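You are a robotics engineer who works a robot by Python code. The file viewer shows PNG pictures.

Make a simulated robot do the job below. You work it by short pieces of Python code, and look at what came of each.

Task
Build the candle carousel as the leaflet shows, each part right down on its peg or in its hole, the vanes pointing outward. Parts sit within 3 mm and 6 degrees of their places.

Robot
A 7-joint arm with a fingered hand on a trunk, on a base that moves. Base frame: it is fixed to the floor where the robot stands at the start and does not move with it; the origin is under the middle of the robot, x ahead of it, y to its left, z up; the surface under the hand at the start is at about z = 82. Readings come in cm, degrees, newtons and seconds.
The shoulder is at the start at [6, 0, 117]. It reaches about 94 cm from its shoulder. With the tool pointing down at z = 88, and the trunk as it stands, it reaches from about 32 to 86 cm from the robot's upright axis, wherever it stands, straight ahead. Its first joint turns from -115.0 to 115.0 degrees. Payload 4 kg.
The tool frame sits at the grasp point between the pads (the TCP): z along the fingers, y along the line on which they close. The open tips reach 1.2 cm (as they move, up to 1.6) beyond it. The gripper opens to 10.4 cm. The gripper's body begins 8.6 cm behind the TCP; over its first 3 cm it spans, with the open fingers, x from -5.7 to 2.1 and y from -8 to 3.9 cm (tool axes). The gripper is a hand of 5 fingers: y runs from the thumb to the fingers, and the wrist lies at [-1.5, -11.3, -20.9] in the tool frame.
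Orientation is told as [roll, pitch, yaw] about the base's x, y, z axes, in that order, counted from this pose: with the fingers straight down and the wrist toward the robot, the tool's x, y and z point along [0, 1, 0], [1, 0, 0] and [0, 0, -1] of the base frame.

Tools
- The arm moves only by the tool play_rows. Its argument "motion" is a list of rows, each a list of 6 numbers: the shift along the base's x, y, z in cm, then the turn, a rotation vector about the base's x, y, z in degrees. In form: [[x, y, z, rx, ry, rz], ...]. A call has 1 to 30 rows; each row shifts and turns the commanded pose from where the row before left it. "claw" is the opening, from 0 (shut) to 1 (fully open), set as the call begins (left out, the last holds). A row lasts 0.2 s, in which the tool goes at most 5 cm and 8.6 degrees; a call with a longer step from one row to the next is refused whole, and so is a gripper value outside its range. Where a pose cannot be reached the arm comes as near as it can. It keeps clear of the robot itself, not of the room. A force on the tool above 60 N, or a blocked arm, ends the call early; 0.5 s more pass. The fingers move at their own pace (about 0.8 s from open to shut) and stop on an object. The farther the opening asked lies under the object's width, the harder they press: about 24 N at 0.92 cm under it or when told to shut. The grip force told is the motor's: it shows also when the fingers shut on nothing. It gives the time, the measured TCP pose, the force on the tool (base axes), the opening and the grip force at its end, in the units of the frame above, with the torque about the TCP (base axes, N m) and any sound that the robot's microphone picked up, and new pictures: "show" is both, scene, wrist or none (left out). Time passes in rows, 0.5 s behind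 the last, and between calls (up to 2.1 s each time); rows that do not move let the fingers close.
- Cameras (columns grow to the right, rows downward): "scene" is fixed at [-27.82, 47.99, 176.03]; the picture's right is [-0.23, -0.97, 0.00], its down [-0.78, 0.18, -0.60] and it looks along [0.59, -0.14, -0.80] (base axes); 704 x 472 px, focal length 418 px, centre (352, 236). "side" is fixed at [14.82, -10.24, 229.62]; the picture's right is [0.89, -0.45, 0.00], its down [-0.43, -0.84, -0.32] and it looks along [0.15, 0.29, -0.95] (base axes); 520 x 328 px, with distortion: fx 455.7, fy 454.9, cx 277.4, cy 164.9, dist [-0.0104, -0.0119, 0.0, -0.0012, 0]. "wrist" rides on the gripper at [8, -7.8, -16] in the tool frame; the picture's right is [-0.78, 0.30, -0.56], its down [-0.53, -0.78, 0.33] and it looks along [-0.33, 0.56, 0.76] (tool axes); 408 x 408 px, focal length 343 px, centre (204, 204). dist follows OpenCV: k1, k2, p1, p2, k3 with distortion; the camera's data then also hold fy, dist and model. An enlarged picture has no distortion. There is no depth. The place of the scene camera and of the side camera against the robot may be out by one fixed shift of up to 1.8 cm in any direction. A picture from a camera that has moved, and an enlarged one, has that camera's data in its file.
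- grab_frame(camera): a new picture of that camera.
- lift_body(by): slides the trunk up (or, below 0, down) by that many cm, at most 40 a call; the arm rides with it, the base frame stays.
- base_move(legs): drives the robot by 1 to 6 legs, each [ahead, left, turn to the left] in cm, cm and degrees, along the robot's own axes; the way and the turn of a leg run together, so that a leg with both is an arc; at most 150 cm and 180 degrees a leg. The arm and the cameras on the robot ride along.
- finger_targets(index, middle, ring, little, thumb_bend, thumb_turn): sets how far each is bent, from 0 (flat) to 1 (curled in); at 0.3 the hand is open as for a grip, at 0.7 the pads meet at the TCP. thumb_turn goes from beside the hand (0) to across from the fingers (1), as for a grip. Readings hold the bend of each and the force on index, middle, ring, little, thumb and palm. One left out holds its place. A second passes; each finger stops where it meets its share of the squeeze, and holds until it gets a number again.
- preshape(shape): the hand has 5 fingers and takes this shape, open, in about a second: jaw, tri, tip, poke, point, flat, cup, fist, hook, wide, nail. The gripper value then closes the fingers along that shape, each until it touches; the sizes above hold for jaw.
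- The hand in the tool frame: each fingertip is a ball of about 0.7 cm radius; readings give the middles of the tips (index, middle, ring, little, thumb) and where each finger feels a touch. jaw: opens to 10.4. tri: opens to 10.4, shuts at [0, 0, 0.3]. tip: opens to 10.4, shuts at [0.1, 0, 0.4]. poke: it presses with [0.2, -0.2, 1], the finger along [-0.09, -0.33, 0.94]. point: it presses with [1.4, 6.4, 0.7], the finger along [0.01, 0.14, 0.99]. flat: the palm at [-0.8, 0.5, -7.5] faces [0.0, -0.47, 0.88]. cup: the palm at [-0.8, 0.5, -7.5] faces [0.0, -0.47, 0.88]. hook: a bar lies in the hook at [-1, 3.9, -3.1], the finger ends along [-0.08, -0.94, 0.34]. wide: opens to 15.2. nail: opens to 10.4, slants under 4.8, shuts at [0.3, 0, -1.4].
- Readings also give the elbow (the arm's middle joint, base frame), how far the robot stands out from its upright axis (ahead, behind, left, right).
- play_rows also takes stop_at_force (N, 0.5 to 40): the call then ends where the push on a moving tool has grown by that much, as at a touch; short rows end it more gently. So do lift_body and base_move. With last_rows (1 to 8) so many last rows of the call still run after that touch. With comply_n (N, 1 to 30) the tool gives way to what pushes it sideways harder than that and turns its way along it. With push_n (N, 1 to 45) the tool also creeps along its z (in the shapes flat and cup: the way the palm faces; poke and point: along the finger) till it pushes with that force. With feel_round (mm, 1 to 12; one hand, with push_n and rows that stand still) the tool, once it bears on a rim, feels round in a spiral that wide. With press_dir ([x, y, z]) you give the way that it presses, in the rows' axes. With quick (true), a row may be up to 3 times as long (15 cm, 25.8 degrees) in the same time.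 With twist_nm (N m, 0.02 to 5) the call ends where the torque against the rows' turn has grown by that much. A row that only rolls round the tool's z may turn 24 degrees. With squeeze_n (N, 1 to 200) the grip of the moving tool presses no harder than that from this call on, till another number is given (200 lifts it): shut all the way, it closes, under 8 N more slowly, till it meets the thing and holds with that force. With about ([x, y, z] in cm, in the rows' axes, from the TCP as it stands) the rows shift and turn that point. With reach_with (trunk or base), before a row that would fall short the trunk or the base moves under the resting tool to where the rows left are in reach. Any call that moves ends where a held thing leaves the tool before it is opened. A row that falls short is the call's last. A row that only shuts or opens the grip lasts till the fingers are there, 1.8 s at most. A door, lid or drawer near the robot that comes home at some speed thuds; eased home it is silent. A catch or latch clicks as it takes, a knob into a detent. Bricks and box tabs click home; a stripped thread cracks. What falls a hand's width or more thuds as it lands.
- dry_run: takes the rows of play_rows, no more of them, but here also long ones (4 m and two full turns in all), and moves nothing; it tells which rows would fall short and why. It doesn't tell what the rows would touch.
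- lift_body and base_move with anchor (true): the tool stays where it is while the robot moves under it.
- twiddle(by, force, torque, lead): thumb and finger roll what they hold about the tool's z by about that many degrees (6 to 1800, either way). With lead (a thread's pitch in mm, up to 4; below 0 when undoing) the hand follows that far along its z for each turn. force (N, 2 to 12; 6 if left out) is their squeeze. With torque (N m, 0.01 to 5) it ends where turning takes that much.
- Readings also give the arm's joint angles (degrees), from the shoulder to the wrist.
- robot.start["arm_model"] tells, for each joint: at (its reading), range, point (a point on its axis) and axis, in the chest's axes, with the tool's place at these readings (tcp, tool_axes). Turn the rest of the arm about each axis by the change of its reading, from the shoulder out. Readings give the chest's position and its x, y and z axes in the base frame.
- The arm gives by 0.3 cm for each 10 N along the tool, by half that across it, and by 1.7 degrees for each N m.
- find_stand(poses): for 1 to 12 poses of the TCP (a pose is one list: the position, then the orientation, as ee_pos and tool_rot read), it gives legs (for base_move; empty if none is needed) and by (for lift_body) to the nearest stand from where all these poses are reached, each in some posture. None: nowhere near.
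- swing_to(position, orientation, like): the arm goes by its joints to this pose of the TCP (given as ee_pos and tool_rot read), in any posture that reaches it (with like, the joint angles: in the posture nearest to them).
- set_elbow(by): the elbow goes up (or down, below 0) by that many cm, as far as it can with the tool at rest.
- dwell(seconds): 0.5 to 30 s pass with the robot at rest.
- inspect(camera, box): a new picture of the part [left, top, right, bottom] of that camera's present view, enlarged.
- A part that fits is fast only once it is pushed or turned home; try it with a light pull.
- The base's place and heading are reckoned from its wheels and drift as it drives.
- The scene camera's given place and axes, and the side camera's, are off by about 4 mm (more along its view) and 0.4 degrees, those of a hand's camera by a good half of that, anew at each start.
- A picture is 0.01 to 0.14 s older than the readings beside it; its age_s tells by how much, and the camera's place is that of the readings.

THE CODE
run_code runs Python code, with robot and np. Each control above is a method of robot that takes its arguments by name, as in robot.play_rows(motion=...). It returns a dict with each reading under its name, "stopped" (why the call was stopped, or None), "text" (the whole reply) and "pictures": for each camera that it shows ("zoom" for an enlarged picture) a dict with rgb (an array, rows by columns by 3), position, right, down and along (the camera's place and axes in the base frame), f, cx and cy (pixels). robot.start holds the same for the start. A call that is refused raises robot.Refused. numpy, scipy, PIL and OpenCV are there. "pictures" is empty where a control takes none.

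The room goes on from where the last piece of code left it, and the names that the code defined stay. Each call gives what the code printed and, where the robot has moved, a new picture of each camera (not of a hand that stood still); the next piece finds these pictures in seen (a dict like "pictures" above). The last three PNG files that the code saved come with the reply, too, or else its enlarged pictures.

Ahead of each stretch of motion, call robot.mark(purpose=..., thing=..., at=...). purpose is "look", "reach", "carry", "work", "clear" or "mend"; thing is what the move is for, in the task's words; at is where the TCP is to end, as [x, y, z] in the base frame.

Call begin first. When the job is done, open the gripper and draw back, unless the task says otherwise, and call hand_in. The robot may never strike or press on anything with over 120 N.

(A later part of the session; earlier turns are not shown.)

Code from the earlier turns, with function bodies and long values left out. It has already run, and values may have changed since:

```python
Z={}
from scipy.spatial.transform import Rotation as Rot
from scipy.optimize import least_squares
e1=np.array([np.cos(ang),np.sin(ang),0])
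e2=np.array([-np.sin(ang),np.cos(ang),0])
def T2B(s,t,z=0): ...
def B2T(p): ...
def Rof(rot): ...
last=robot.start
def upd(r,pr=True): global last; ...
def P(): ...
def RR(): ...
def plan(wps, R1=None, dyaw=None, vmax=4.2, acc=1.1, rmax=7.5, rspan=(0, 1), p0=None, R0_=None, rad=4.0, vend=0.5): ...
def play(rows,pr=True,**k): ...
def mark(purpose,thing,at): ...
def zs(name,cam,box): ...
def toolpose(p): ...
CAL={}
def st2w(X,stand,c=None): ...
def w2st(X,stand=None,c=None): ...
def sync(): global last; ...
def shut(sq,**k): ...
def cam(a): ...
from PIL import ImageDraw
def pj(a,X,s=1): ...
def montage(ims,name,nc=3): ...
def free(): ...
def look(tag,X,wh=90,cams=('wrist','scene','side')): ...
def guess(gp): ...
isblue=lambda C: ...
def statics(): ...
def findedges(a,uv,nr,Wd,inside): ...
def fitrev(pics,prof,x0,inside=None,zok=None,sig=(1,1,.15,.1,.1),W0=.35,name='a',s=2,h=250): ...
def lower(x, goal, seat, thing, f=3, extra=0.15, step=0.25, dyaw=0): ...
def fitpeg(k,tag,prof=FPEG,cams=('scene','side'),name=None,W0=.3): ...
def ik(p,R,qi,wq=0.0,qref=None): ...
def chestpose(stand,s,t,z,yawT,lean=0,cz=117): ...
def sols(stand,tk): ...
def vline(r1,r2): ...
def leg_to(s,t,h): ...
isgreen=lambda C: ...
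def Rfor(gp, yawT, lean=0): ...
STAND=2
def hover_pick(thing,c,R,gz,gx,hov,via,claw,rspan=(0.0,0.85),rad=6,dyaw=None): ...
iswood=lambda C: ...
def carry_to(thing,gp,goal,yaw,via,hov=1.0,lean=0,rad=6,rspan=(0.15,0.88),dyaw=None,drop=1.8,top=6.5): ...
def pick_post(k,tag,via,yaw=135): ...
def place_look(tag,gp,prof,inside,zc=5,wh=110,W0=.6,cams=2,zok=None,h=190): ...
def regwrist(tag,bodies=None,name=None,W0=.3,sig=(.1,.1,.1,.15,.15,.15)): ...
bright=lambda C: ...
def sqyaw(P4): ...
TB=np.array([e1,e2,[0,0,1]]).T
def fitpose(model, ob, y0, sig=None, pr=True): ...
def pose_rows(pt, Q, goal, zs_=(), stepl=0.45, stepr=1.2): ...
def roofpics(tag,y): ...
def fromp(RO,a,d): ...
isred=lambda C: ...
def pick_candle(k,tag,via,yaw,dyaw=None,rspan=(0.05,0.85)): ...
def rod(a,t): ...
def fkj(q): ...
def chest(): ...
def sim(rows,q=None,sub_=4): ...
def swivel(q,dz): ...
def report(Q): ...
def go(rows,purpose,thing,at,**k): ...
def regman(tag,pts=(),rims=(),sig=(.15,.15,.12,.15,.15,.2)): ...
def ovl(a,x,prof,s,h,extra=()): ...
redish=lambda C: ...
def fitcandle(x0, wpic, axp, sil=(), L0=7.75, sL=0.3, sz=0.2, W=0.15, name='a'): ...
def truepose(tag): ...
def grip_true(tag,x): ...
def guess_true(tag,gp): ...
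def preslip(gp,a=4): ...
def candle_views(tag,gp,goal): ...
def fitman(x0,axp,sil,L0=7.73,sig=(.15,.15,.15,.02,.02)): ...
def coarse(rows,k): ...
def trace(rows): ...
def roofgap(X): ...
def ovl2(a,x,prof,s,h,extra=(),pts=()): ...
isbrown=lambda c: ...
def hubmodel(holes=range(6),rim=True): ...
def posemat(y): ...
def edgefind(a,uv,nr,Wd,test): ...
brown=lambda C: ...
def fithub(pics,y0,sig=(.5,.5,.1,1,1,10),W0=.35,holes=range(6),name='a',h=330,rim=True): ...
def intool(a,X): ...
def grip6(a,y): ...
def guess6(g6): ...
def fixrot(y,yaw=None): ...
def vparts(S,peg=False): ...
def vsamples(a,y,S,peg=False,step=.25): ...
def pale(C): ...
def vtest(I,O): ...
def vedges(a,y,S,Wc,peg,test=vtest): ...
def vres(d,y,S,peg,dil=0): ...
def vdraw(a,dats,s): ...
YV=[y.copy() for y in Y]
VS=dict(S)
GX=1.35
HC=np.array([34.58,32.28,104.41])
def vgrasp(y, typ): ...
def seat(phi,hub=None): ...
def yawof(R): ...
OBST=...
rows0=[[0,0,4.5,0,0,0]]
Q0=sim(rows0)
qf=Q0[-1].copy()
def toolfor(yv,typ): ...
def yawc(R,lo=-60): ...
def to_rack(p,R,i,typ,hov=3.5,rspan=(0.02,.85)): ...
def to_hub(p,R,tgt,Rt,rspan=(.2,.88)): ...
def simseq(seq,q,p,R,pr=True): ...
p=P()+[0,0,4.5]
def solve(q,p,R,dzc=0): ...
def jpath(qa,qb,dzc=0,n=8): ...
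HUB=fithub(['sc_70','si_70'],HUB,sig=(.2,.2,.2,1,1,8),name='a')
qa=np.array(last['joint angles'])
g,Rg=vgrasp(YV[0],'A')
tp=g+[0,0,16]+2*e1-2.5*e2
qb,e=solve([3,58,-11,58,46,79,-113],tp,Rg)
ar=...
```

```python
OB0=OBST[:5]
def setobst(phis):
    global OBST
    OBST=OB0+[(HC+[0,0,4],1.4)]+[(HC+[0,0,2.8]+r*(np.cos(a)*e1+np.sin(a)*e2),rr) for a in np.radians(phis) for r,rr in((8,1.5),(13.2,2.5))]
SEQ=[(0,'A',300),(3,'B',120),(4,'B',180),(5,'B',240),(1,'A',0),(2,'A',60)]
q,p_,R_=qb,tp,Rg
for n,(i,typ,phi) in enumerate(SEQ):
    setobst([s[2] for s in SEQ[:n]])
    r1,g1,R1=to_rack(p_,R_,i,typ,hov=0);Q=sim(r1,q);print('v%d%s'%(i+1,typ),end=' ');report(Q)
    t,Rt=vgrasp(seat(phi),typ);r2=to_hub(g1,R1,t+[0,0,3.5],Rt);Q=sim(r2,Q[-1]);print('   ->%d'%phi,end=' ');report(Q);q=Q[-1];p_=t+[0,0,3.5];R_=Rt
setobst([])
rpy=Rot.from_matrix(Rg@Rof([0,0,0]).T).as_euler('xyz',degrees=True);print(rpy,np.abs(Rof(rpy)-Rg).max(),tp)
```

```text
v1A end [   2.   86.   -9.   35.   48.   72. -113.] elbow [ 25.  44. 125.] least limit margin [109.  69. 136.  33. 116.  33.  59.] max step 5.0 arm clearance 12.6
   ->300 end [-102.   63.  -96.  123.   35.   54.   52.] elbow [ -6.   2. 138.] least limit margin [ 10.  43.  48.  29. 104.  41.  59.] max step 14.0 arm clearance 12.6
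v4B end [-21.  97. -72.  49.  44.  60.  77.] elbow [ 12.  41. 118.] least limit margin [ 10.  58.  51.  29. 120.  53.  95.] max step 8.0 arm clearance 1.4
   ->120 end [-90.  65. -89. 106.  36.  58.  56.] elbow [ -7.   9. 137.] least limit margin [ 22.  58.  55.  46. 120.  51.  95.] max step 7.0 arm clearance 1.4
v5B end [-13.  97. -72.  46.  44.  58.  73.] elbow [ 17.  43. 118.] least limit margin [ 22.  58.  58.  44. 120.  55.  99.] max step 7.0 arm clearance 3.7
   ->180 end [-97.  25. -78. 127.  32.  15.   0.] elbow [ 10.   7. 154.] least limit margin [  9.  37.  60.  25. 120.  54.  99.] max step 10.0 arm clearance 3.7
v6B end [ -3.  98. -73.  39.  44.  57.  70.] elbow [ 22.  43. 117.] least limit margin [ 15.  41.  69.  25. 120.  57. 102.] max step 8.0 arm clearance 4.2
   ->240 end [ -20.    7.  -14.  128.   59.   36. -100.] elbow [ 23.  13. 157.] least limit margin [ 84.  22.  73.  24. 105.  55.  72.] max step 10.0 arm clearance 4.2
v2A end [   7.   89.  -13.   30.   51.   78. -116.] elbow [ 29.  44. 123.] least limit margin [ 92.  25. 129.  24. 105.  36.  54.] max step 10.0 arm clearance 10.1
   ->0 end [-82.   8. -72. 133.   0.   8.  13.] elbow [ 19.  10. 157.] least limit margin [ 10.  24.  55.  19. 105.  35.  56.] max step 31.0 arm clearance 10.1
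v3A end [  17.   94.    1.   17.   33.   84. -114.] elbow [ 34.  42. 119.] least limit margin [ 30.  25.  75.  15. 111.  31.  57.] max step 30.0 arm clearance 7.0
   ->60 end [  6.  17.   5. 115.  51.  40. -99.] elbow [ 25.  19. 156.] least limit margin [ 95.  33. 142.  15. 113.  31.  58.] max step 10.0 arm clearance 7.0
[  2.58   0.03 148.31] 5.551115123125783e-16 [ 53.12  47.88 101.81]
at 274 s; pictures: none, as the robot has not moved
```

```python
def simall(SEQ,q,p_,R_,done=()):
    for n,(i,typ,phi) in enumerate(SEQ):
        setobst(list(done)+[s[2] for s in SEQ[:n]])
        r1,g1,R1=to_rack(p_,R_,i,typ,hov=0);Q=sim(r1,q);print('v%d%s'%(i+1,typ),end=' ');report(Q)
        t,Rt=vgrasp(seat(phi),typ);r2=to_hub(g1,R1,t+[0,0,3.5],Rt);Q=sim(r2,Q[-1]);print('   ->%d'%phi,end=' ');report(Q);q=Q[-1];p_=t+[0,0,3.5];R_=Rt
    setobst(done);return q,p_,R_
print('flipped');q2,p2,R2=simall([(3,'B',120),(4,'B',180)],qa,P(),RR())
jpath(q2,qb)
simall([(0,'A',0),(5,'B',240),(1,'A',60),(2,'A',300)],qb,tp,Rg,[120,180])
g4,R4=vgrasp(YV[3],'B');tp4=g4+[0,0,16]-2*e1-2.5*e2
for seed in([16,60,29,70,-71,72,117],[5,60,-10,70,-30,60,100]):
    q4,e=solve(seed,tp4,R4);print(q4.round());jpath(qa,q4);simall([(3,'B',120),(4,'B',180),(5,'B',240),(0,'A',0),(1,'A',60),(2,'A',300)],q4,tp4,R4)
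```

```text
flipped
v4B end [ 14.  81.  24.  50. 111. -68. -62.] elbow [ 33.  42. 128.] least limit margin [44. 33. 59. 21. 36. 43. 36.] max step 9.0 arm clearance 13.4
   ->120 end [  3.  30.  46. 107. 120. -75. -49.] elbow [ 25.  26. 153.] least limit margin [ 92.  44. 100.  45.  42.  38. 101.] max step 6.0 arm clearance 13.2
v5B end [ 20.  82.  23.  47. 110. -65. -68.] elbow [ 36.  42. 127.] least limit margin [ 88.  47. 101.  45.  44.  40. 102.] max step 6.0 arm clearance 11.9
   ->180 end [ 26.  13.  61. 128. 108. -31. -89.] elbow [ 28.  16. 156.] least limit margin [68. 25. 80. 24. 36. 44. 56.] max step 9.0 arm clearance 13.3
   [  8.  45. 111.] yaw 90 z axis [ 0. -0. -1.] elbow [ 28.  16. 156.]
   [  5.  53. 114.] yaw 98 z axis [-0.17  0.08 -0.98] elbow [ 29.  20. 155.]
   [  4.  60. 116.] yaw 106 z axis [-0.28  0.15 -0.95] elbow [ 30.  23. 154.]
   [  5.  66. 116.] yaw 114 z axis [-0.34  0.2  -0.92] elbow [ 30.  27. 152.]
   [  6.  70. 115.] yaw 126 z axis [-0.36  0.22 -0.91] elbow [ 30.  30. 150.]
   [  9.  72. 113.] yaw 139 z axis [-0.33  0.21 -0.92] elbow [ 29.  33. 147.]
   [ 12.  72. 109.] yaw 153 z axis [-0.27  0.16 -0.95] elbow [ 28.  36. 144.]
   [ 16.  71. 105.] yaw 167 z axis [-0.16  0.07 -0.99] elbow [ 27.  38. 141.]
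   [ 20.  69. 102.] yaw 180 z axis [ 0.   -0.05 -1.  ] elbow [ 25.  40. 138.]
v1A end [   2.   86.   -9.   35.   48.   72. -113.] elbow [ 25.  44. 125.] least limit margin [109.  69. 136.  33. 116.  33.  59.] max step 5.0 arm clearance 12.6
   ->0 end [-79.   7. -69. 133.  -8.   8.  20.] elbow [ 20.  10. 157.] least limit margin [  9.  22.  55.  19. 107.  41.  59.] max step 30.0 arm clearance 12.6
v6B end [ -1.  94. -60.  39.  29.  54.  74.] elbow [ 23.  44. 120.] least limit margin [ 33.  25.  78.  19. 135.  60.  98.] max step 10.0 arm clearance 3.0
   ->240 end [  7.   7.  14. 128.  55.  34. -97.] elbow [ 25.  13. 157.] least limit margin [ 92.  22.  85.  24. 109.  59.  75.] max step 12.0 arm clearance 3.0
v2A end [  13.   88.    6.   30.   31.   75. -112.] elbow [ 32.  43. 123.] least limit margin [ 98.  25. 133.  24. 109.  40.  60.] max step 10.0 arm clearance 7.2
   ->60 end [ 10.  17.   9. 115.  50.  40. -98.] elbow [ 26.  19. 156.] least limit margin [ 98.  33. 138.  28. 114.  39.  60.] max step 10.0 arm clearance 7.2
v3A end [  17.   94.    4.   17.   31.   84. -114.] elbow [ 35.  42. 119.] least limit margin [ 93.  35. 138.  15. 114.  31.  58.] max step 10.0 arm clearance 7.1
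   ->300 end [-102.   50.  -89.  123.   18.   48.   67.] elbow [ -2.   3. 145.] least limit margin [  8.  36.  55.  15. 117.  31.  58.] max step 18.0 arm clearance 7.1
[ 17.  61.  30.  64. -66.  77. 116.]
   [ 13.  45. 113.] yaw 107 z axis [-0.02  0.01 -1.  ] elbow [ 32.  12. 156.]
   [  8.  53. 120.] yaw 100 z axis [-0.35  0.17 -0.92] elbow [ 35.  15. 155.]
   [  5.  57. 125.] yaw 97 z axis [-0.62  0.15 -0.77] elbow [ 37.  18. 154.]
   [  4.  59. 126.] yaw 98 z axis [-0.77 -0.02 -0.64] elbow [ 38.  21. 152.]
   [  5.  60. 123.] yaw 100 z axis [-0.79 -0.22 -0.58] elbow [ 39.  25. 150.]
   [  9.  60. 116.] yaw 93 z axis [-0.73 -0.36 -0.58] elbow [ 38.  28. 148.]
   [ 16.  62. 109.] yaw 63 z axis [-0.64 -0.37 -0.67] elbow [ 37.  32. 145.]
   [ 26.  65. 103.] yaw 24 z axis [-0.43 -0.26 -0.86] elbow [ 36.  35. 142.]
   [ 37.  69. 102.] yaw 0 z axis [ 0.   -0.04 -1.  ] elbow [ 33.  38. 139.]
v4B end [ 14.  82.  26.  49. -71.  69. 118.] elbow [ 33.  43. 127.] least limit margin [ 93.  73. 116.  47.  93.  34.  54.] max step 5.0 arm clearance 13.4
   ->120 end [  3.  31.  47. 106. -61.  76. 131.] elbow [ 25.  27. 152.] least limit margin [92. 45. 98. 46. 93. 37. 41.] max step 6.0 arm clearance 13.3
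v5B end [ 20.  83.  25.  46. -71.  66. 112.] elbow [ 36.  42. 126.] least limit margin [ 88.  48. 100.  44.  93.  39.  41.] max step 6.0 arm clearance 12.0
   ->180 end [ 27.  15.  62. 127. -73.  32.  91.] elbow [ 28.  17. 156.] least limit margin [67. 27. 79. 25. 91. 43. 60.] max step 8.0 arm clearance 13.3
v6B end [ 24.  86.  25.  39. -71.  64. 104.] elbow [ 39.  41. 125.] least limit margin [74. 32. 85. 25. 91. 48. 66.] max step 8.0 arm clearance 12.4
   ->240 end [ 65.  49.  94. 128. -52.  32.  -4.] elbow [ 48.  20. 145.] least limit margin [33. 48. 47. 24. 93. 45. 67.] max step 9.0 arm clearance 13.3
v1A end [ 23. 101.  81.  35. -51.  73. -86.] elbow [ 37.  41. 115.] least limit margin [ 47.  54.  53.  24. 112.  41.  86.] max step 10.0 arm clearance 12.8
   ->0 end [ 53.   7.  69. 133. -62.  17.  70.] elbow [ 28.  11. 157.] least limit margin [ 33.  20.  54.  19. 102.  40.  86.] max step 21.0 arm clearance 12.8
v2A end [ 26. 102.  83.  30. -52.  78. -93.] elbow [ 39.  40. 115.] least limit margin [52. 25. 63. 19. 97. 36. 79.] max step 16.0 arm clearance 6.8
   ->60 end [ 63.  61.  90. 115. -54.  42. -15.] elbow [ 51.  23. 139.] least limit margin [ 48.  53.  53.  28. 110.  35.  79.] max step 10.0 arm clearance 6.8
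v3A end [  26.  102.   84.   17.  -52.   86. -103.] elbow [ 39.  40. 115.] least limit margin [ 49.  53.  57.  15. 110.  29.  69.] max step 10.0 arm clearance 7.8
   ->300 end [ 16.  20.  58. 123. -57.  71. 134.] elbow [ 27.  20. 155.] least limit margin [51. 33. 61. 15. 97. 28. 38.] max step 13.0 arm clearance 7.8
[ -4.  58. -10.  64. -32.  64. 104.]
   [ 13.  45. 113.] yaw 107 z axis [-0.02  0.01 -1.  ] elbow [ 32.  12. 156.]
   [ 11.  54. 118.] yaw 96 z axis [-0.33  0.15 -0.93] elbow [ 35.  15. 155.]
   [  9.  59. 121.] yaw 88 z axis [-0.58  0.18 -0.8 ] elbow [ 36.  19. 154.]
   [  9.  63. 121.] yaw 85 z axis [-0.74  0.1  -0.67] elbow [ 36.  22. 152.]
   [ 10.  65. 117.] yaw 84 z axis [-0.8  -0.04 -0.6 ] elbow [ 35.  26. 150.]
   [ 13.  65. 111.] yaw 76 z axis [-0.78 -0.16 -0.6 ] elbow [ 33.  30. 148.]
   [ 19.  65. 104.] yaw 51 z axis [-0.69 -0.21 -0.7 ] elbow [ 30.  34. 146.]
   [ 27.  66. 100.] yaw 19 z axis [-0.45 -0.18 -0.88] elbow [ 27.  36. 144.]
   [ 37.  69. 102.] yaw 0 z axis [ 0.   -0.04 -1.  ] elbow [ 22.  38. 141.]
v4B end [ -1.  80. -10.  49. -32.  58. 108.] elbow [ 24.  43. 128.] least limit margin [108.  71. 137.  47. 132.  48.  64.] max step 5.0 arm clearance 12.6
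   ->120 end [-34.  23.   0. 106. -43.  62. 119.] elbow [ 17.  20. 154.] least limit margin [ 78.  38. 137.  46. 121.  51.  53.] max step 6.0 arm clearance 12.6
v5B end [  6.  81. -11.  46. -33.  55. 102.] elbow [ 28.  43. 128.] least limit margin [ 78.  41. 136.  44. 120.  53.  53.] max step 6.0 arm clearance 12.0
   ->180 end [-15.   8.  15. 127. -60.  23.  82.] elbow [ 23.  13. 157.] least limit margin [ 97.  22. 130.  25. 104.  56.  70.] max step 9.0 arm clearance 13.3
v6B end [ 14.  84.  -7.  39. -37.  56.  96.] elbow [ 32.  43. 126.] least limit margin [ 97.  26. 132.  25. 104.  59.  76.] max step 8.0 arm clearance 12.4
   ->240 end [ 65.  33.  85. 128. -16.  22. -35.] elbow [ 41.  17. 152.] least limit margin [ 35.  38.  55.  24. 121.  57.  76.] max step 11.0 arm clearance 13.3
v1A end [ 21.  96.  64.  35. -32.  69. -91.] elbow [ 37.  41. 118.] least limit margin [ 47.  51.  62.  24. 132.  46.  81.] max step 10.0 arm clearance 12.9
   ->0 end [ 21.   3.  35. 133. -51.  13.  60.] elbow [ 25.  11. 157.] least limit margin [ 66.  18.  82.  19. 113.  45.  81.] max step 16.0 arm clearance 13.6
v2A end [ 26.  99.  74.  30. -43.  76. -95.] elbow [ 39.  40. 116.] least limit margin [ 57.  21.  72.  19. 113.  38.  77.] max step 16.0 arm clearance 7.2
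   ->60 end [ 62.  50.  83. 115. -38.  34. -27.] elbow [ 48.  22. 145.] least limit margin [ 49.  56.  61.  28. 121.  37.  77.] max step 10.0 arm clearance 7.2
v3A end [  25.  101.   75.   17.  -42.   85. -104.] elbow [ 39.  40. 116.] least limit margin [ 50.  54.  64.  15. 122.  30.  68.] max step 10.0 arm clearance 8.0
   ->300 end [ -1.  14.  37. 123. -51.  65. 130.] elbow [ 24.  17. 156.] least limit margin [ 55.  29.  71.  15. 107.  30.  42.] max step 15.0 arm clearance 8.0
at 274 s; pictures: none, as the robot has not moved
```

```python
def fitvane(pics,y0,sig=(.4,.4,.2,1,1,2),W0=.35,peg=False,name='a',h=330,test=vtest,S=None,cx=1.5,pr=True):
    S=S or VS;y=np.array(y0,float);y0=y.copy()
    for Wc in(W0,W0*.6,.13,.08):
        D=[vedges(a,y,S,Wc,peg,test) for a in pics];D2=[d for d in D if len(d[2])>2]
        sol=least_squares(lambda z:np.concatenate([vres(d,z,S,peg,.01) for d in D2]+[(z-y0)/sig]),y,x_scale=[1,1,1,10,10,10]);y=sol.x
    sd=np.sqrt(np.diag(np.linalg.inv(sol.jac.T@sol.jac)))
    if pr: print('vane',y,'T',B2T(y[:3]),'sd',sd,[(d[0],len(d[2])) for d in D],'cost %.1f'%sol.cost)
    if name: vshow(pics,y,name,h,peg,cx,S)
    return y
def vshow(pics,y,name,h=330,peg=True,cx=1.5,S=None,span=9):
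    ims=[]
    for a in pics:
        d=vedges(a,y,S or VS,.08,peg);s=max(1,int(round(2*h/(span*d[3]))));im=vdraw(a,[d],s);c=pj(a,y[:3]+posemat(y)@[cx,0,0],s).astype(int);print(a,'s',s,'origin',c-h);ims.append(im.crop([c[0]-h,c[1]-h,c[0]+h,c[1]+h]))
    montage(ims,name,len(ims))
def wfull(tag):
    zs('w'+tag+'_f','wrist',[0,0,408,408])['pose_id']='w'+tag;return 'w'+tag+'_f'
i,typ,phi=3,'B',120;sync();rows,g,R=to_rack(P(),RR(),i,typ)
go(rows,'reach','vane',g,claw=0.28);print(g+[0,0,3.5])
pics=look('71',YV[i][:3]+posemat(YV[i])@[3,0,0],wh=90,cams=('wrist','scene'));wf=wfull('71')
yv=fitvane([pics[0],wf],YV[i],sig=(.4,.4,.15,.4,.4,.5),cx=3);print(yv[:3]-YV[i][:3])
```

```text
end [ 15.  77.  25.  53. 111. -70. -63.] elbow [ 33.  42. 130.] least limit margin [44. 33. 59. 21. 36. 42. 36.] max step 9.0 arm clearance 14.6
t 279.0 pos [70.71 39.93 89.19] T [39.18 71.13 89.19] rot [-2.9, -0.2, -31.7] F [0.1, -0.4, 0.1] M [0.0, 0.01, -0.03] gap 2.88 grip 0.1 ff [0.1, 0.0, 0.1, 0.0, 0.1, 0.1] stop None
   > joints allow a turn about the tool's z of: [30.0, -80.0]
now [70.74 39.9  89.15] [ -2.86  -0.19 -31.7 ] [15.3, 77.1, 26.4, 53.0, 110.0, -71.0, -62.6]
[70.61 40.   89.31]
vane [69.87 39.   84.76 -2.2   1.21 90.03] T [38.95 69.9  84.76] sd [0.01 0.02 0.04 0.37 0.15 0.13] [('w71', 57), ('w71_f', 76)] cost 10.3
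w71 s 2 origin [64 82]
w71_f s 5 origin [350 989]
[-0.01  0.19 -0.04]
at 279 s; pictures: scene, wrist, side, a.png
```

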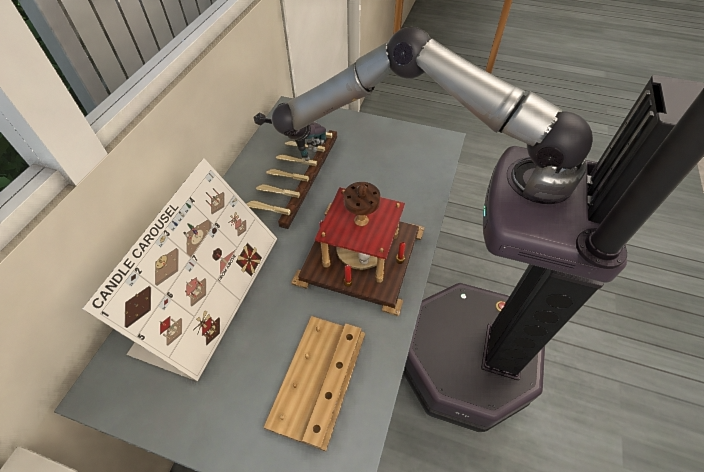

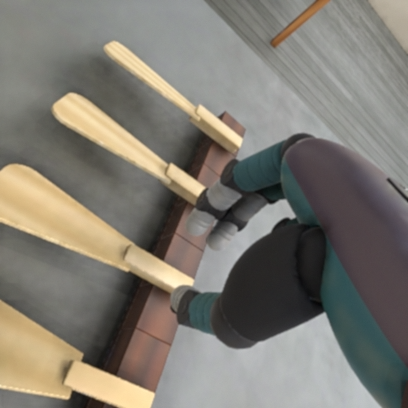

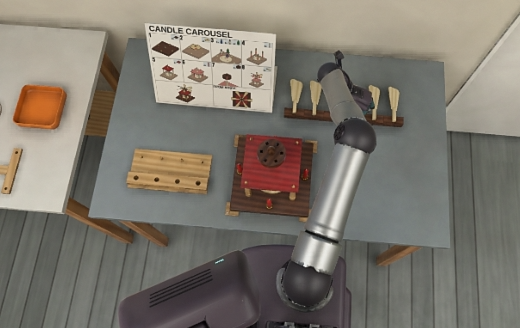

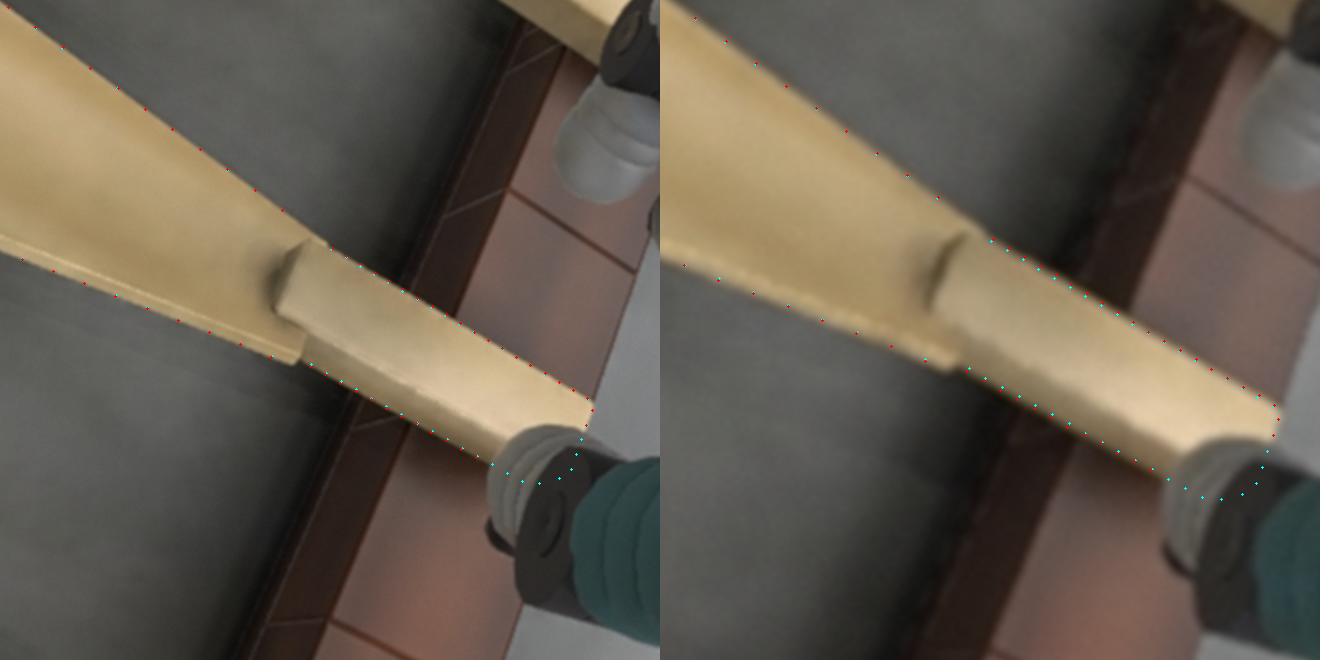

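```python
GZ=.76
def relgoal(a,y,typ):
    # where the tool must go, carried over from the picture's own tool pose to the present commanded one
    g,Rg=vgrasp(y,typ);pp,Rt=toolpose(Z[a]);return P()+(g-pp),Rg@Rt.T@RR()
def vpick(tag,yv,typ,a):
    sync();g,_=relgoal(a,yv,typ);R=RR()
    play(plan([g+[0,0,1.8],g],R,vmax=1.3,acc=0.5,vend=0.2,rad=1.0),pr=False);print(g,sync(),last['finger forces'],last['wrist_force']);assert free(),last['text']
    pics=look(tag,yv[:3]+posemat(yv)@[2.5,0,0],wh=90,cams=('wrist',));wf=wfull(tag)
    y=fitvane([pics[0],wf],yv,sig=(.3,.3,.2,.3,.3,.5),W0=.3,cx=2.5);o=intool(pics[0],y[:3]+posemat(y)@[GX,0,GZ]);print('grip point in tool',o);return y,o
yv,o=vpick('72',yv,typ,'w71');print(np.array(last['fingertips'])[[0,1,4]])
```

```text
[70.6  40.19 85.83] [70.67 40.22 85.94] [0.0, 0.1, 0.0, 0.1, 0.0, 0.0] [0.0, 0.6, -0.3]
vane [69.92 38.97 84.82 -2.18  1.23 90.09] T [39.01 69.9  84.82] sd [0.01 0.01 0.03 0.27 0.12 0.12] [('w72', 59), ('w72_f', 93)] cost 10.4
w72 s 2 origin [84 77]
w72_f s 4 origin [363 693]
grip point in tool [-0.05  0.01  0.43]
[[ 0.77  2.19  0.39]
 [-0.9   2.16  0.43]
 [-0.05 -2.3   0.27]]
at 280 s; pictures: scene, wrist, side, a.png
```

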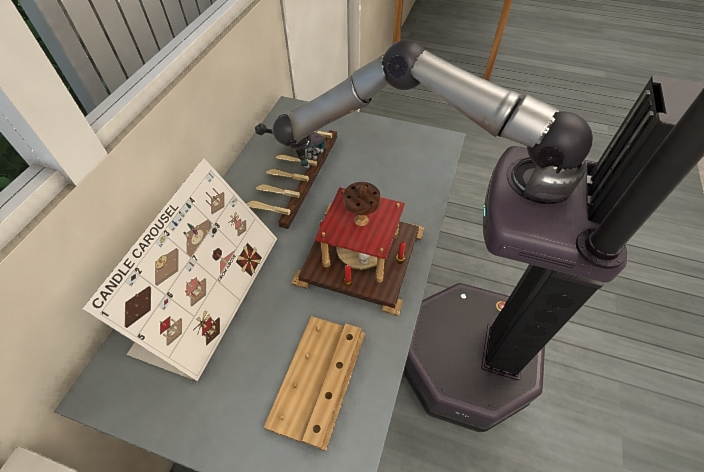

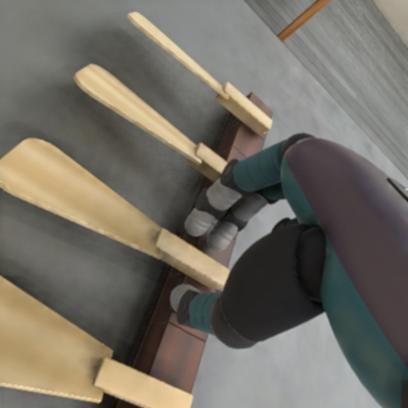

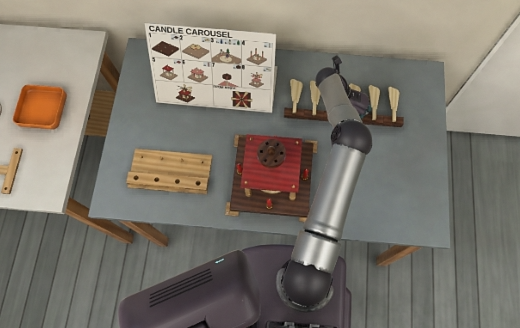

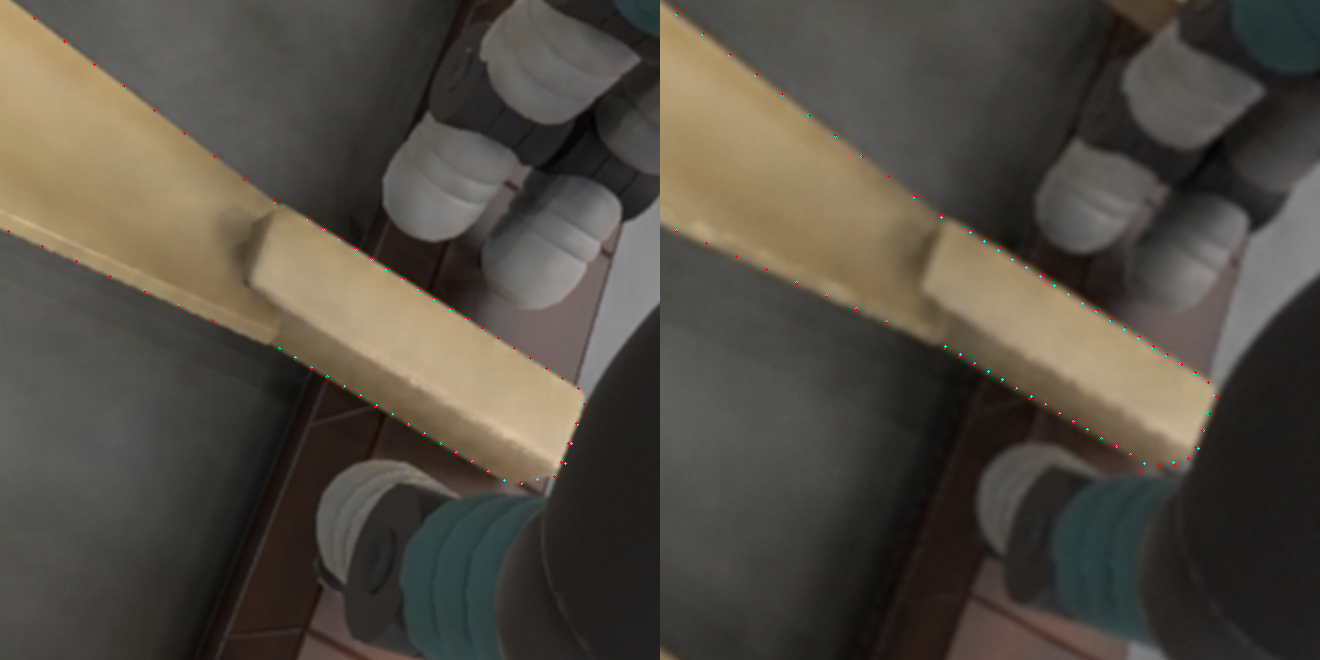

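```python
play([[0,0,-.08,0,0,0]],pr=False);shut(10);sync()
pics=look('73',yv[:3]+posemat(yv)@[2.5,0,0],wh=90,cams=('wrist',));wf=wfull('73')
yv=fitvane([pics[0],wf],yv,sig=(.2,.2,.2,2,2,2),W0=.25,cx=2.5);gv=grip6('w73',yv);print(gv,intool('w73',yv[:3]+posemat(yv)@[GX,0,GZ]))
```

```text
t 283.0 pos [70.48 40.28 85.9 ] T [38.8  71.31 85.9 ] rot [-2.9, -0.2, -31.7] F [1.1, -0.2, -0.2] M [0.01, -0.01, -0.01] gap 0.76 grip 9.6 ff [5.5, 4.5, 0.0, 0.1, 9.4, 0.0] stop None
   > mean force: [0.19, -0.16, 0.11]
   > touch: [[0.89, 0.55, 0.35], [-0.91, 0.57, 0.4], -, -, [-0.03, -0.59, 0.36]]
   > joints allow a turn about the tool's z of: [30.0, -80.0]
[[ 0.94  1.1   0.37]
 [-0.93  1.13  0.41]
 [ 0.   -1.07  0.35]]
vane [69.89 39.01 84.77 -2.11  1.17 90.63] T [38.97 69.91 84.77] sd [0.03 0.02 0.06 0.59 0.21 0.25] [('w73', 45), ('w73_f', 76)] cost 12.3
w73 s 2 origin [73 85]
w73_f s 4 origin [366 696]
(array([-1.43, -0.02,  1.14]), array([[ 1.  , -0.01, -0.01],
       [-0.01, -1.  ,  0.  ],
       [-0.01, -0.  , -1.  ]])) [-0.08 -0.03  0.37]
at 283 s; pictures: scene, wrist, side, a.png
```

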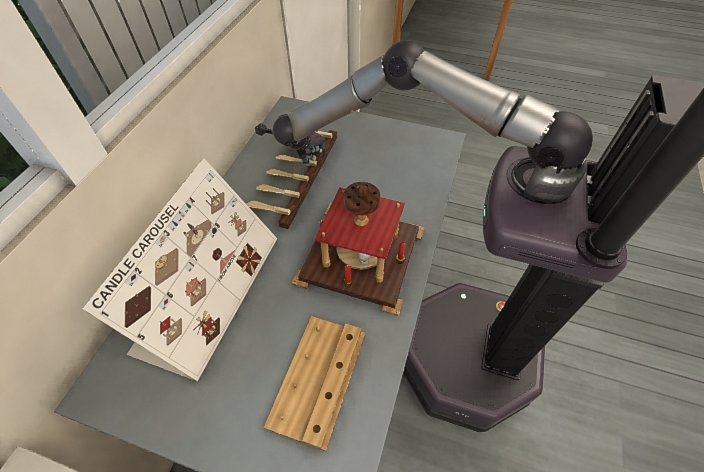

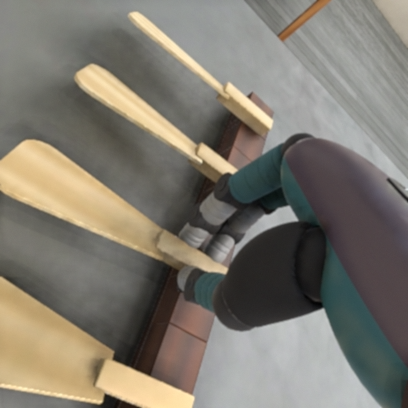

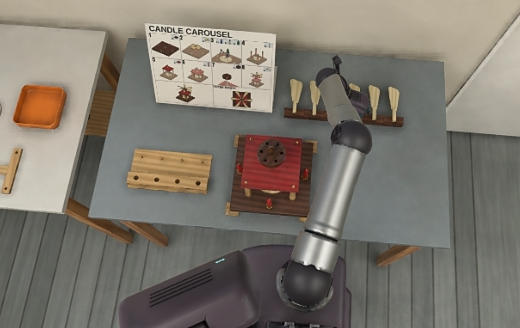

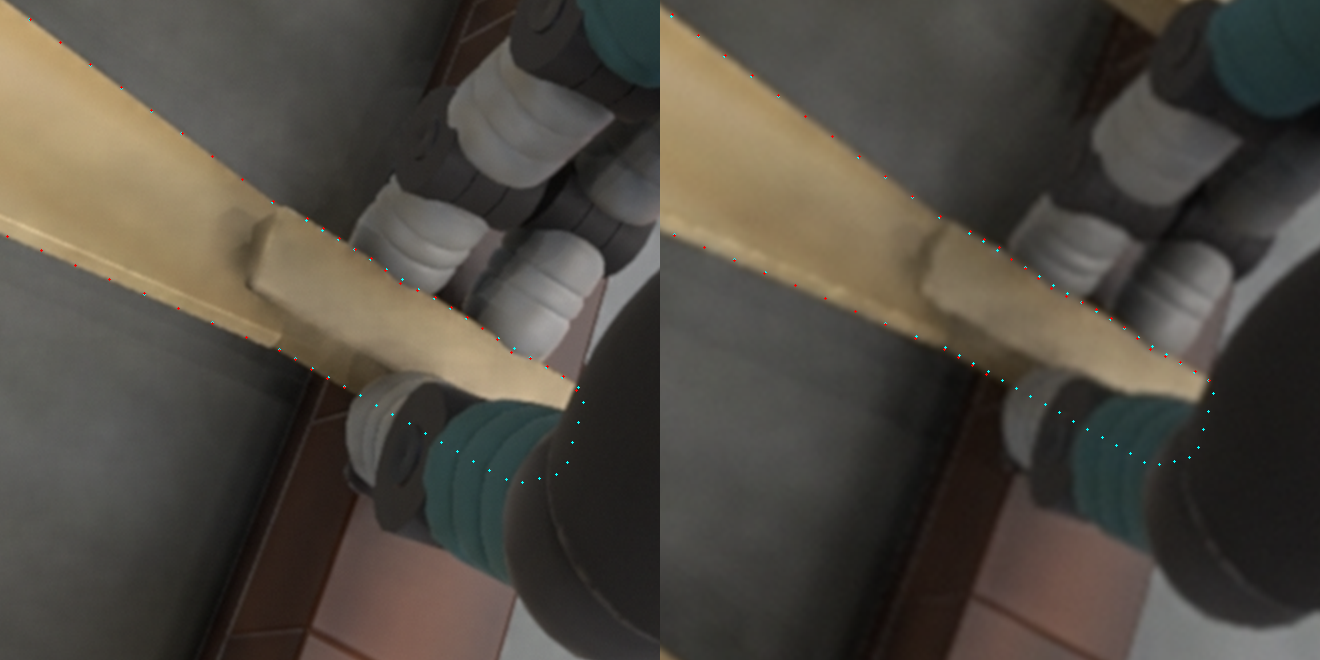

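```python
def vcarry(gv,phi,hub,hov=2.9,lift=None):
    sync();ys=seat(phi,hub);Rt=posemat(ys)@gv[1].T;tgt=ys[:3]+hov*posemat(ys)[:,2]-Rt@gv[0];p=P();R=RR();ax=R@gv[1][:,2]
    s_,t_,_=B2T(p);a=B2T(tgt)[:2];b=np.array([max(s_,22),t_-2]);mid=T2B(*(0.25*a+0.75*b),114.5)
    rows=plan([p+9*ax,mid,tgt+[0,0,4],tgt],Rt,rad=5,vmax=3.8,acc=.55,vend=.3,rspan=(.18,.88),dyaw=yawc(Rt)-yawc(R))
    V=np.concatenate(vparts(VS,True));tr=trace(rows);worst=min(np.linalg.norm((p_+R_@gv[0]+V@(R_@gv[1]).T)[:,None]-np.array([o[0] for o in OBST]),axis=2).min() for p_,R_ in tr[:-4]);print('rows',len(rows),'vane to obstacles %.1f'%worst)
    return rows,tgt
rows,tgt=vcarry(gv,phi,HUB);go(rows,'carry','vane',tgt-[0,0,2.9]);print(tgt)
y0=guess6(gv);print(y0,seat(phi,HUB))
pics=look('74',y0[:3]+[0,0,-1],wh=70);wf=wfull('74')
vshow([pics[0],pics[1]],y0,'a',h=400,cx=.5,span=8);vshow([wf,pics[2]],y0,'b',h=400,cx=4,span=20)
```

```text
rows 22 vane to obstacles 4.8
end [  3.  31.  48. 107. 119. -77. -48.] elbow [ 25.  27. 152.] least limit margin [ 92.  45.  98.  45.  43.  37. 102.] max step 5.0 arm clearance 12.9
t 288.7 pos [ 34.55  36.68 110.71] T [ 10.12  49.36 110.71] rot [-0.4, -0.3, -2.2] F [0.8, -0.4, -0.5] M [-0.02, 0.02, 0.0] gap 0.81 grip 10.2 ff [4.9, 4.0, 0.0, 0.0, 9.1, 0.1] stop None
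   > touch: [[0.76, 0.58, 0.43], [-1.03, 0.63, 0.37], -, -, [-0.06, -0.62, 0.32]]
   > joints allow a turn about the tool's z of: [260.0, -110.0]
now [ 34.62  36.71 110.91] [-0.41 -0.23 -2.13] [2.7, 31.1, 47.2, 106.6, 119.1, -76.7, -47.9]
[ 34.7   36.7  110.65]
[ 34.55  35.28 109.78   0.03  -0.09 120.15] [ 34.64  35.27 106.61   0.09  -0.14 120.15]
w74 s 2 origin [ 24 -26]
sc_74 s 4 origin [953 498]
w74_f s 2 origin [-95  88]
si_74 s 2 origin [  56 -220]
at 289 s; pictures: scene, wrist, side, a.png, b.png
```

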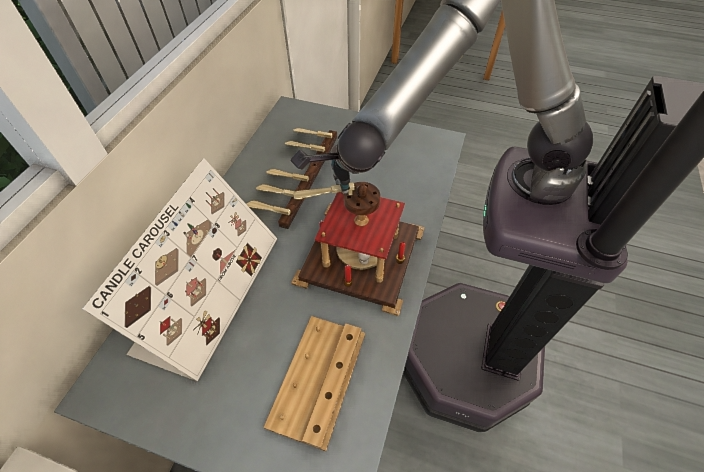

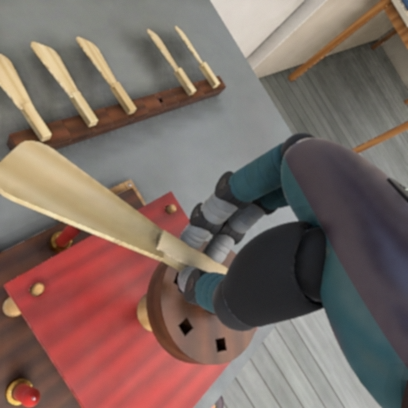

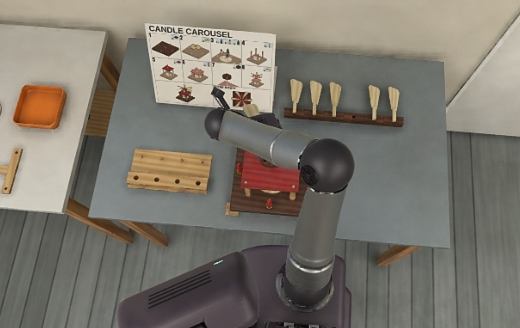

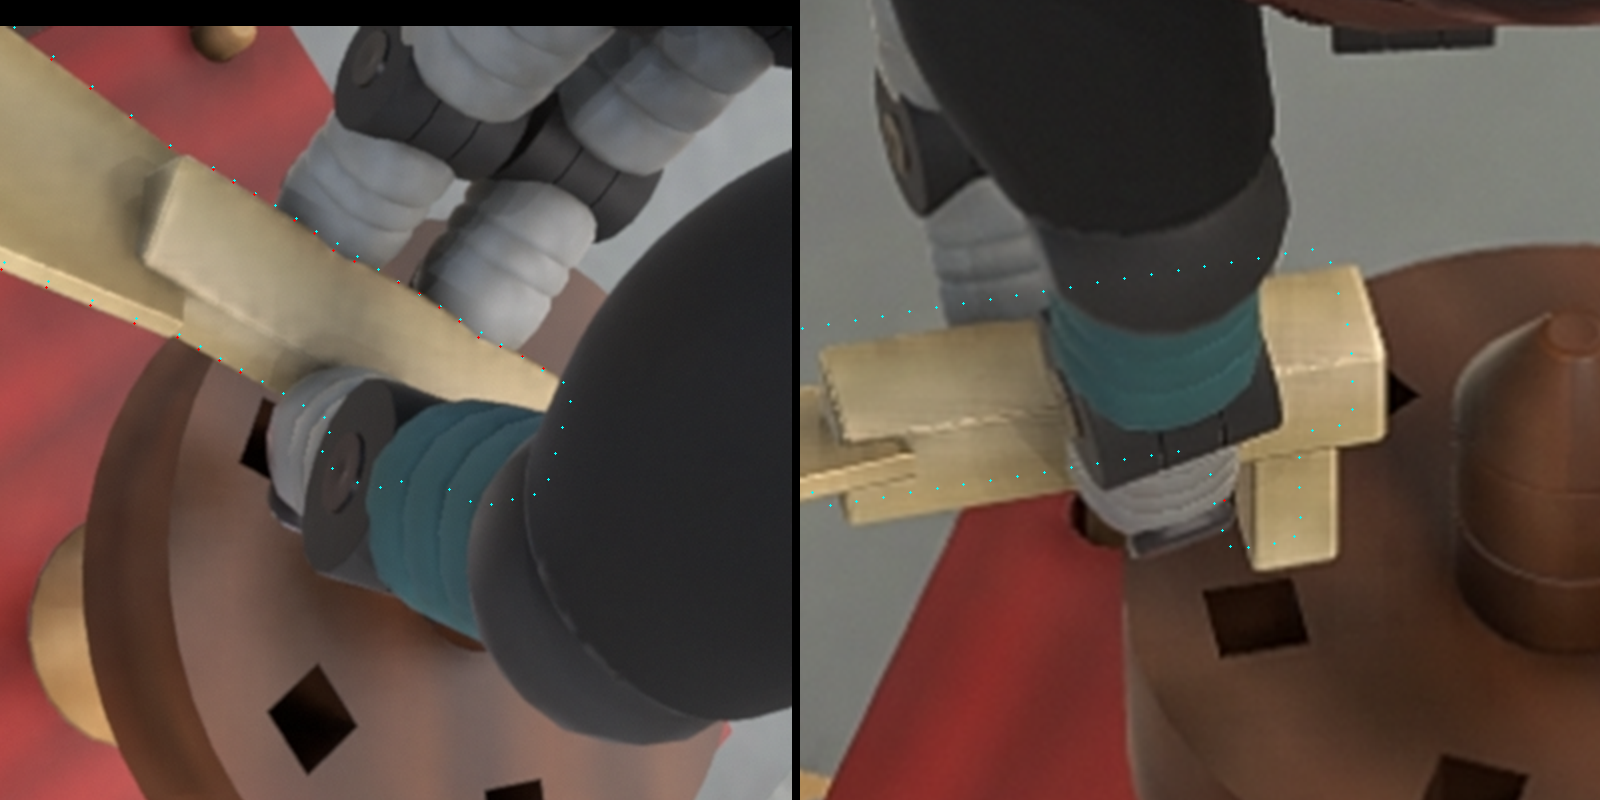

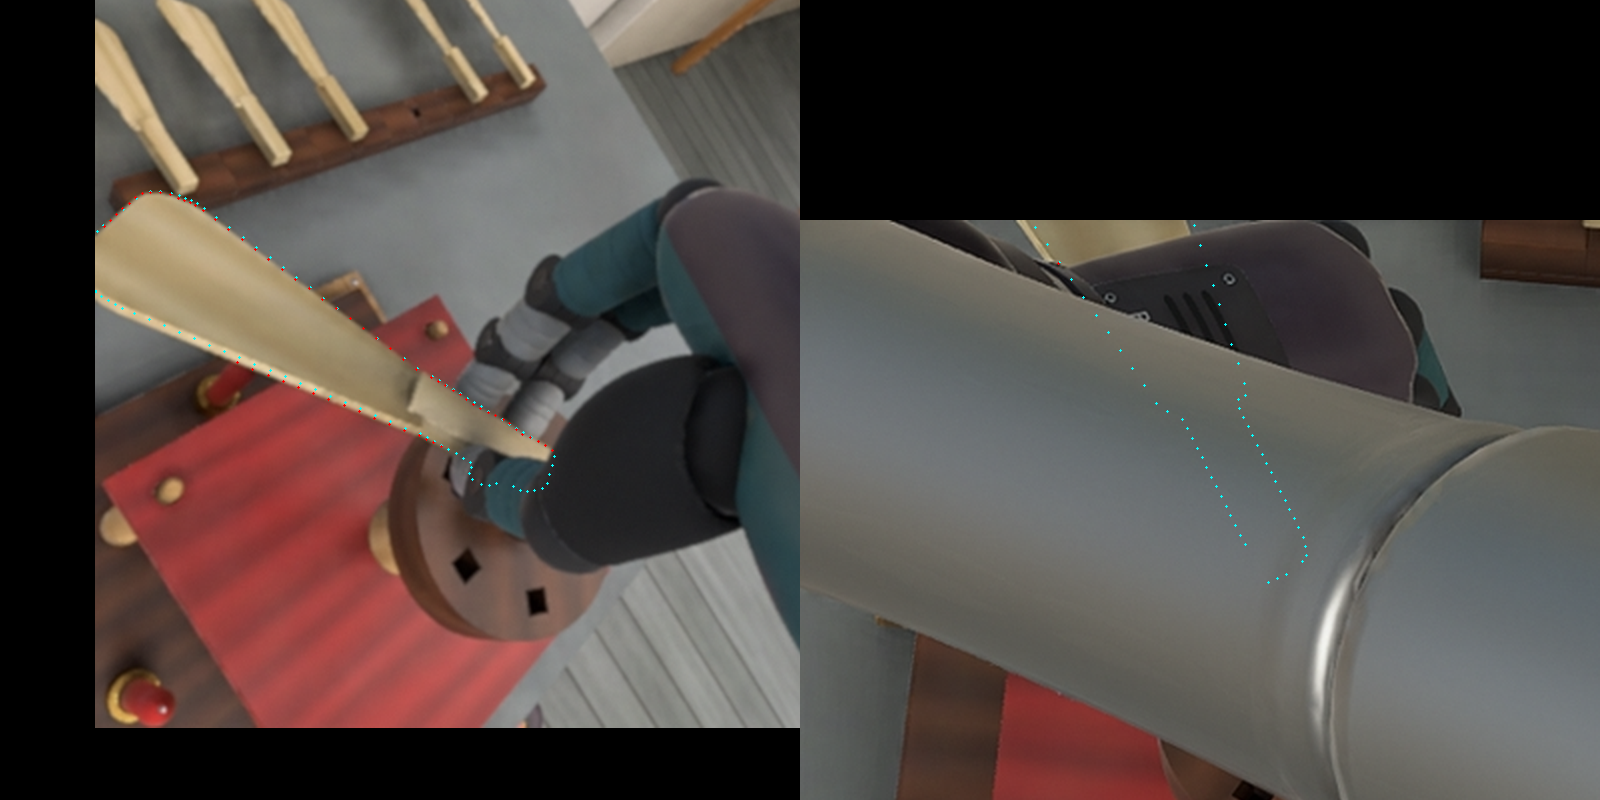

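```python
HX,HN,HK=hubmodel()
def hedges(a,y,Wc,skip=()):
    X,N,K=HX,HN,HK;Rm=posemat(y);Xw=y[:3]+X@Rm.T;uv=pj(a,Xw);tg=pj(a,Xw+np.cross([0,0,1],N)@Rm.T*.05)-uv;nr=np.stack([tg[:,1],-tg[:,0]],1);nr/=np.linalg.norm(nr,axis=1)[:,None]
    nr*=np.sign(((pj(a,Xw+N@Rm.T*.05)-uv)*nr).sum(1))[:,None];pxcm=Z[a]['f']/((st2w(y[:3],STAND)-cam(a)['position'])@cam(a)['along'])
    front=(N@Rm.T)@(w2st(cam(a)['position'])-y[:3])>0
    def test(I,O): return np.where((K<6)[:,None],brown(O)&~pale(O)&(I.sum(-1)<.8*O.sum(-1)),brown(I)&~pale(I)&~pale(O)&~front[:,None])
    e,ok=edgefind(a,uv,nr,max(2,int(Wc*pxcm)),test);ok&=~np.isin(K,skip);return a,e[ok],nr[ok],X[ok],pxcm,K[ok]
def hres(d,z):
    a,e,nr,Xm,pxcm,k=d;q=(((pj(a,z[:3]+Xm@posemat(z).T)-e)*nr).sum(1)/pxcm)/(.015 if a[0]=='w' else .02);return np.sqrt(25/max(len(e),25))*np.sign(q)*np.sqrt(np.log1p(q*q))
def views(tag,yv):
    M=posemat(yv);a=look(tag,yv[:3]+M@[-.8,0,-1.2],wh=85);b=look(tag+'t',yv[:3]+M@[7,0,.5],cams=('scene','side'));return a+b+[wfull(tag)]
def joint(tag,hub0,yv0,keys=(),sh=(.08,.08,.05,1.5,1.5,6),sv=(.4,.4,.4,2,2,2),W0=.4,skip=(),drop=(),name='a'):
    w='w'+tag;HP_=[a for a in(w,'sc_'+tag,'si_'+tag) if a not in drop];VP_=[a for a in(w,w+'_f','sc_'+tag,'si_'+tag,'sc_'+tag+'t','si_'+tag+'t') if a not in drop and a in Z]
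    S=dict(VS);z0=np.concatenate([hub0,yv0,np.zeros(6),[S[k] for k in keys]]);z=z0.copy();sig=np.concatenate([sh,sv,[.2,.2,.2,.2,.2,.2],[.2]*len(keys)])
    for Wc in(W0,W0*.65,W0*.4,.1,.07):
        CAL['pn'][w]=z[12:18];S.update(zip(keys,z[18:]))
        DH=[d for d in (hedges(a,z[:6],Wc if a==w else min(Wc,.25),skip) for a in HP_) if len(d[1])>5];DV=[d for d in (vedges(a,z[6:12]+(np.concatenate([z[12:15],np.zeros(3)])*0),S,Wc,True) for a in VP_) if len(d[2])>5]
        def res(z):
            CAL['pn'][w]=z[12:18];S2=dict(S,**dict(zip(keys,z[18:])))
            return np.concatenate([hres(d,z[:6]) for d in DH]+[vres(d,z[6:12],S2,True,.01) for d in DV]+[(z-z0)/sig])
        sol=least_squares(res,z,x_scale=[1,1,1,10,10,10]*2+[1,1,1,3,3,3]+[1]*len(keys),max_nfev=15);z=sol.x
    CAL['pn'][w]=z[12:18];S.update(zip(keys,z[18:]));sd=np.sqrt(np.diag(np.linalg.inv(sol.jac.T@sol.jac)));hub,yv=z[:6],z[6:12]
    print('hub',hub,'\nvane',yv,'sd',sd[6:12],'\nwrist',z[12:18],{k:round(S[k],3) for k in keys},[(d[0],len(d[1])) for d in DH],[(d[0],len(d[2])) for d in DV],'cost %.1f'%sol.cost)
    ys=seat(yv[5],hub);tip=yv[:3]-S['pl']*posemat(yv)[:,2];print('peg tip from hole (out, left, up)',posemat(ys).T@(tip-ys[:3]),'turn',np.degrees(Rot.from_matrix(posemat(ys).T@posemat(yv)).as_rotvec()))
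    if name:
        ims=[]
        for a in (w,'sc_'+tag,'si_'+tag):
            d=vedges(a,yv,S,.07,True);s=max(1,int(round(600/(6.5*d[3]))));im=vdraw(a,[d],s);dr=ImageDraw.Draw(im)
            for u,v in pj(a,hub[:3]+HX@posemat(hub).T,s): dr.ellipse([u-1.5,v-1.5,u+.5,v+.5],fill=(255,255,0))
            c=pj(a,tip+[0,0,.6],s).astype(int);ims.append(im.crop([c[0]-300,c[1]-300,c[0]+300,c[1]+300]))
        montage(ims,name,3)
    return hub,yv,S
look('74t',y0[:3]+posemat(y0)@[7,0,.5],cams=('scene','side'))
VS['pc']=.01
hub,yv,S2=joint('74',HUB,y0+np.array([*(-.25*e2-[0,0,.1]),0,0,0]),keys=('pw','pl','a','H','W'))
vshow(['sc_74t','si_74t','w74_f'],yv,'b',h=300,cx=6,span=15,S=S2)
```

```text
hub [ 34.56  32.29 104.43   0.25  -0.11 120.26] 
vane [ 34.44  35.01 109.63   0.38  -0.21 120.8 ] sd [0.04 0.01 0.04 0.22 0.15 0.19] 
wrist [-0.03 -0.22 -0.19 -0.07  0.13 -0.12] {'pw': np.float64(0.387), 'pl': np.float64(1.729), 'a': np.float64(0.795), 'H': np.float64(1.083), 'W': np.float64(1.159)} [('sc_74', 76), ('si_74', 6)] [('w74', 28), ('w74_f', 75), ('sc_74', 83), ('sc_74t', 83), ('si_74t', 31)] cost 23.1
peg tip from hole (out, left, up) [-0.26  0.18  1.27] turn [-0.09 -0.13  0.54]
sc_74t s 1 origin [ 90 -54]
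si_74t s 2 origin [241  91]
w74_f s 2 origin [-55 155]
at 289 s; pictures: a.png, b.png
```

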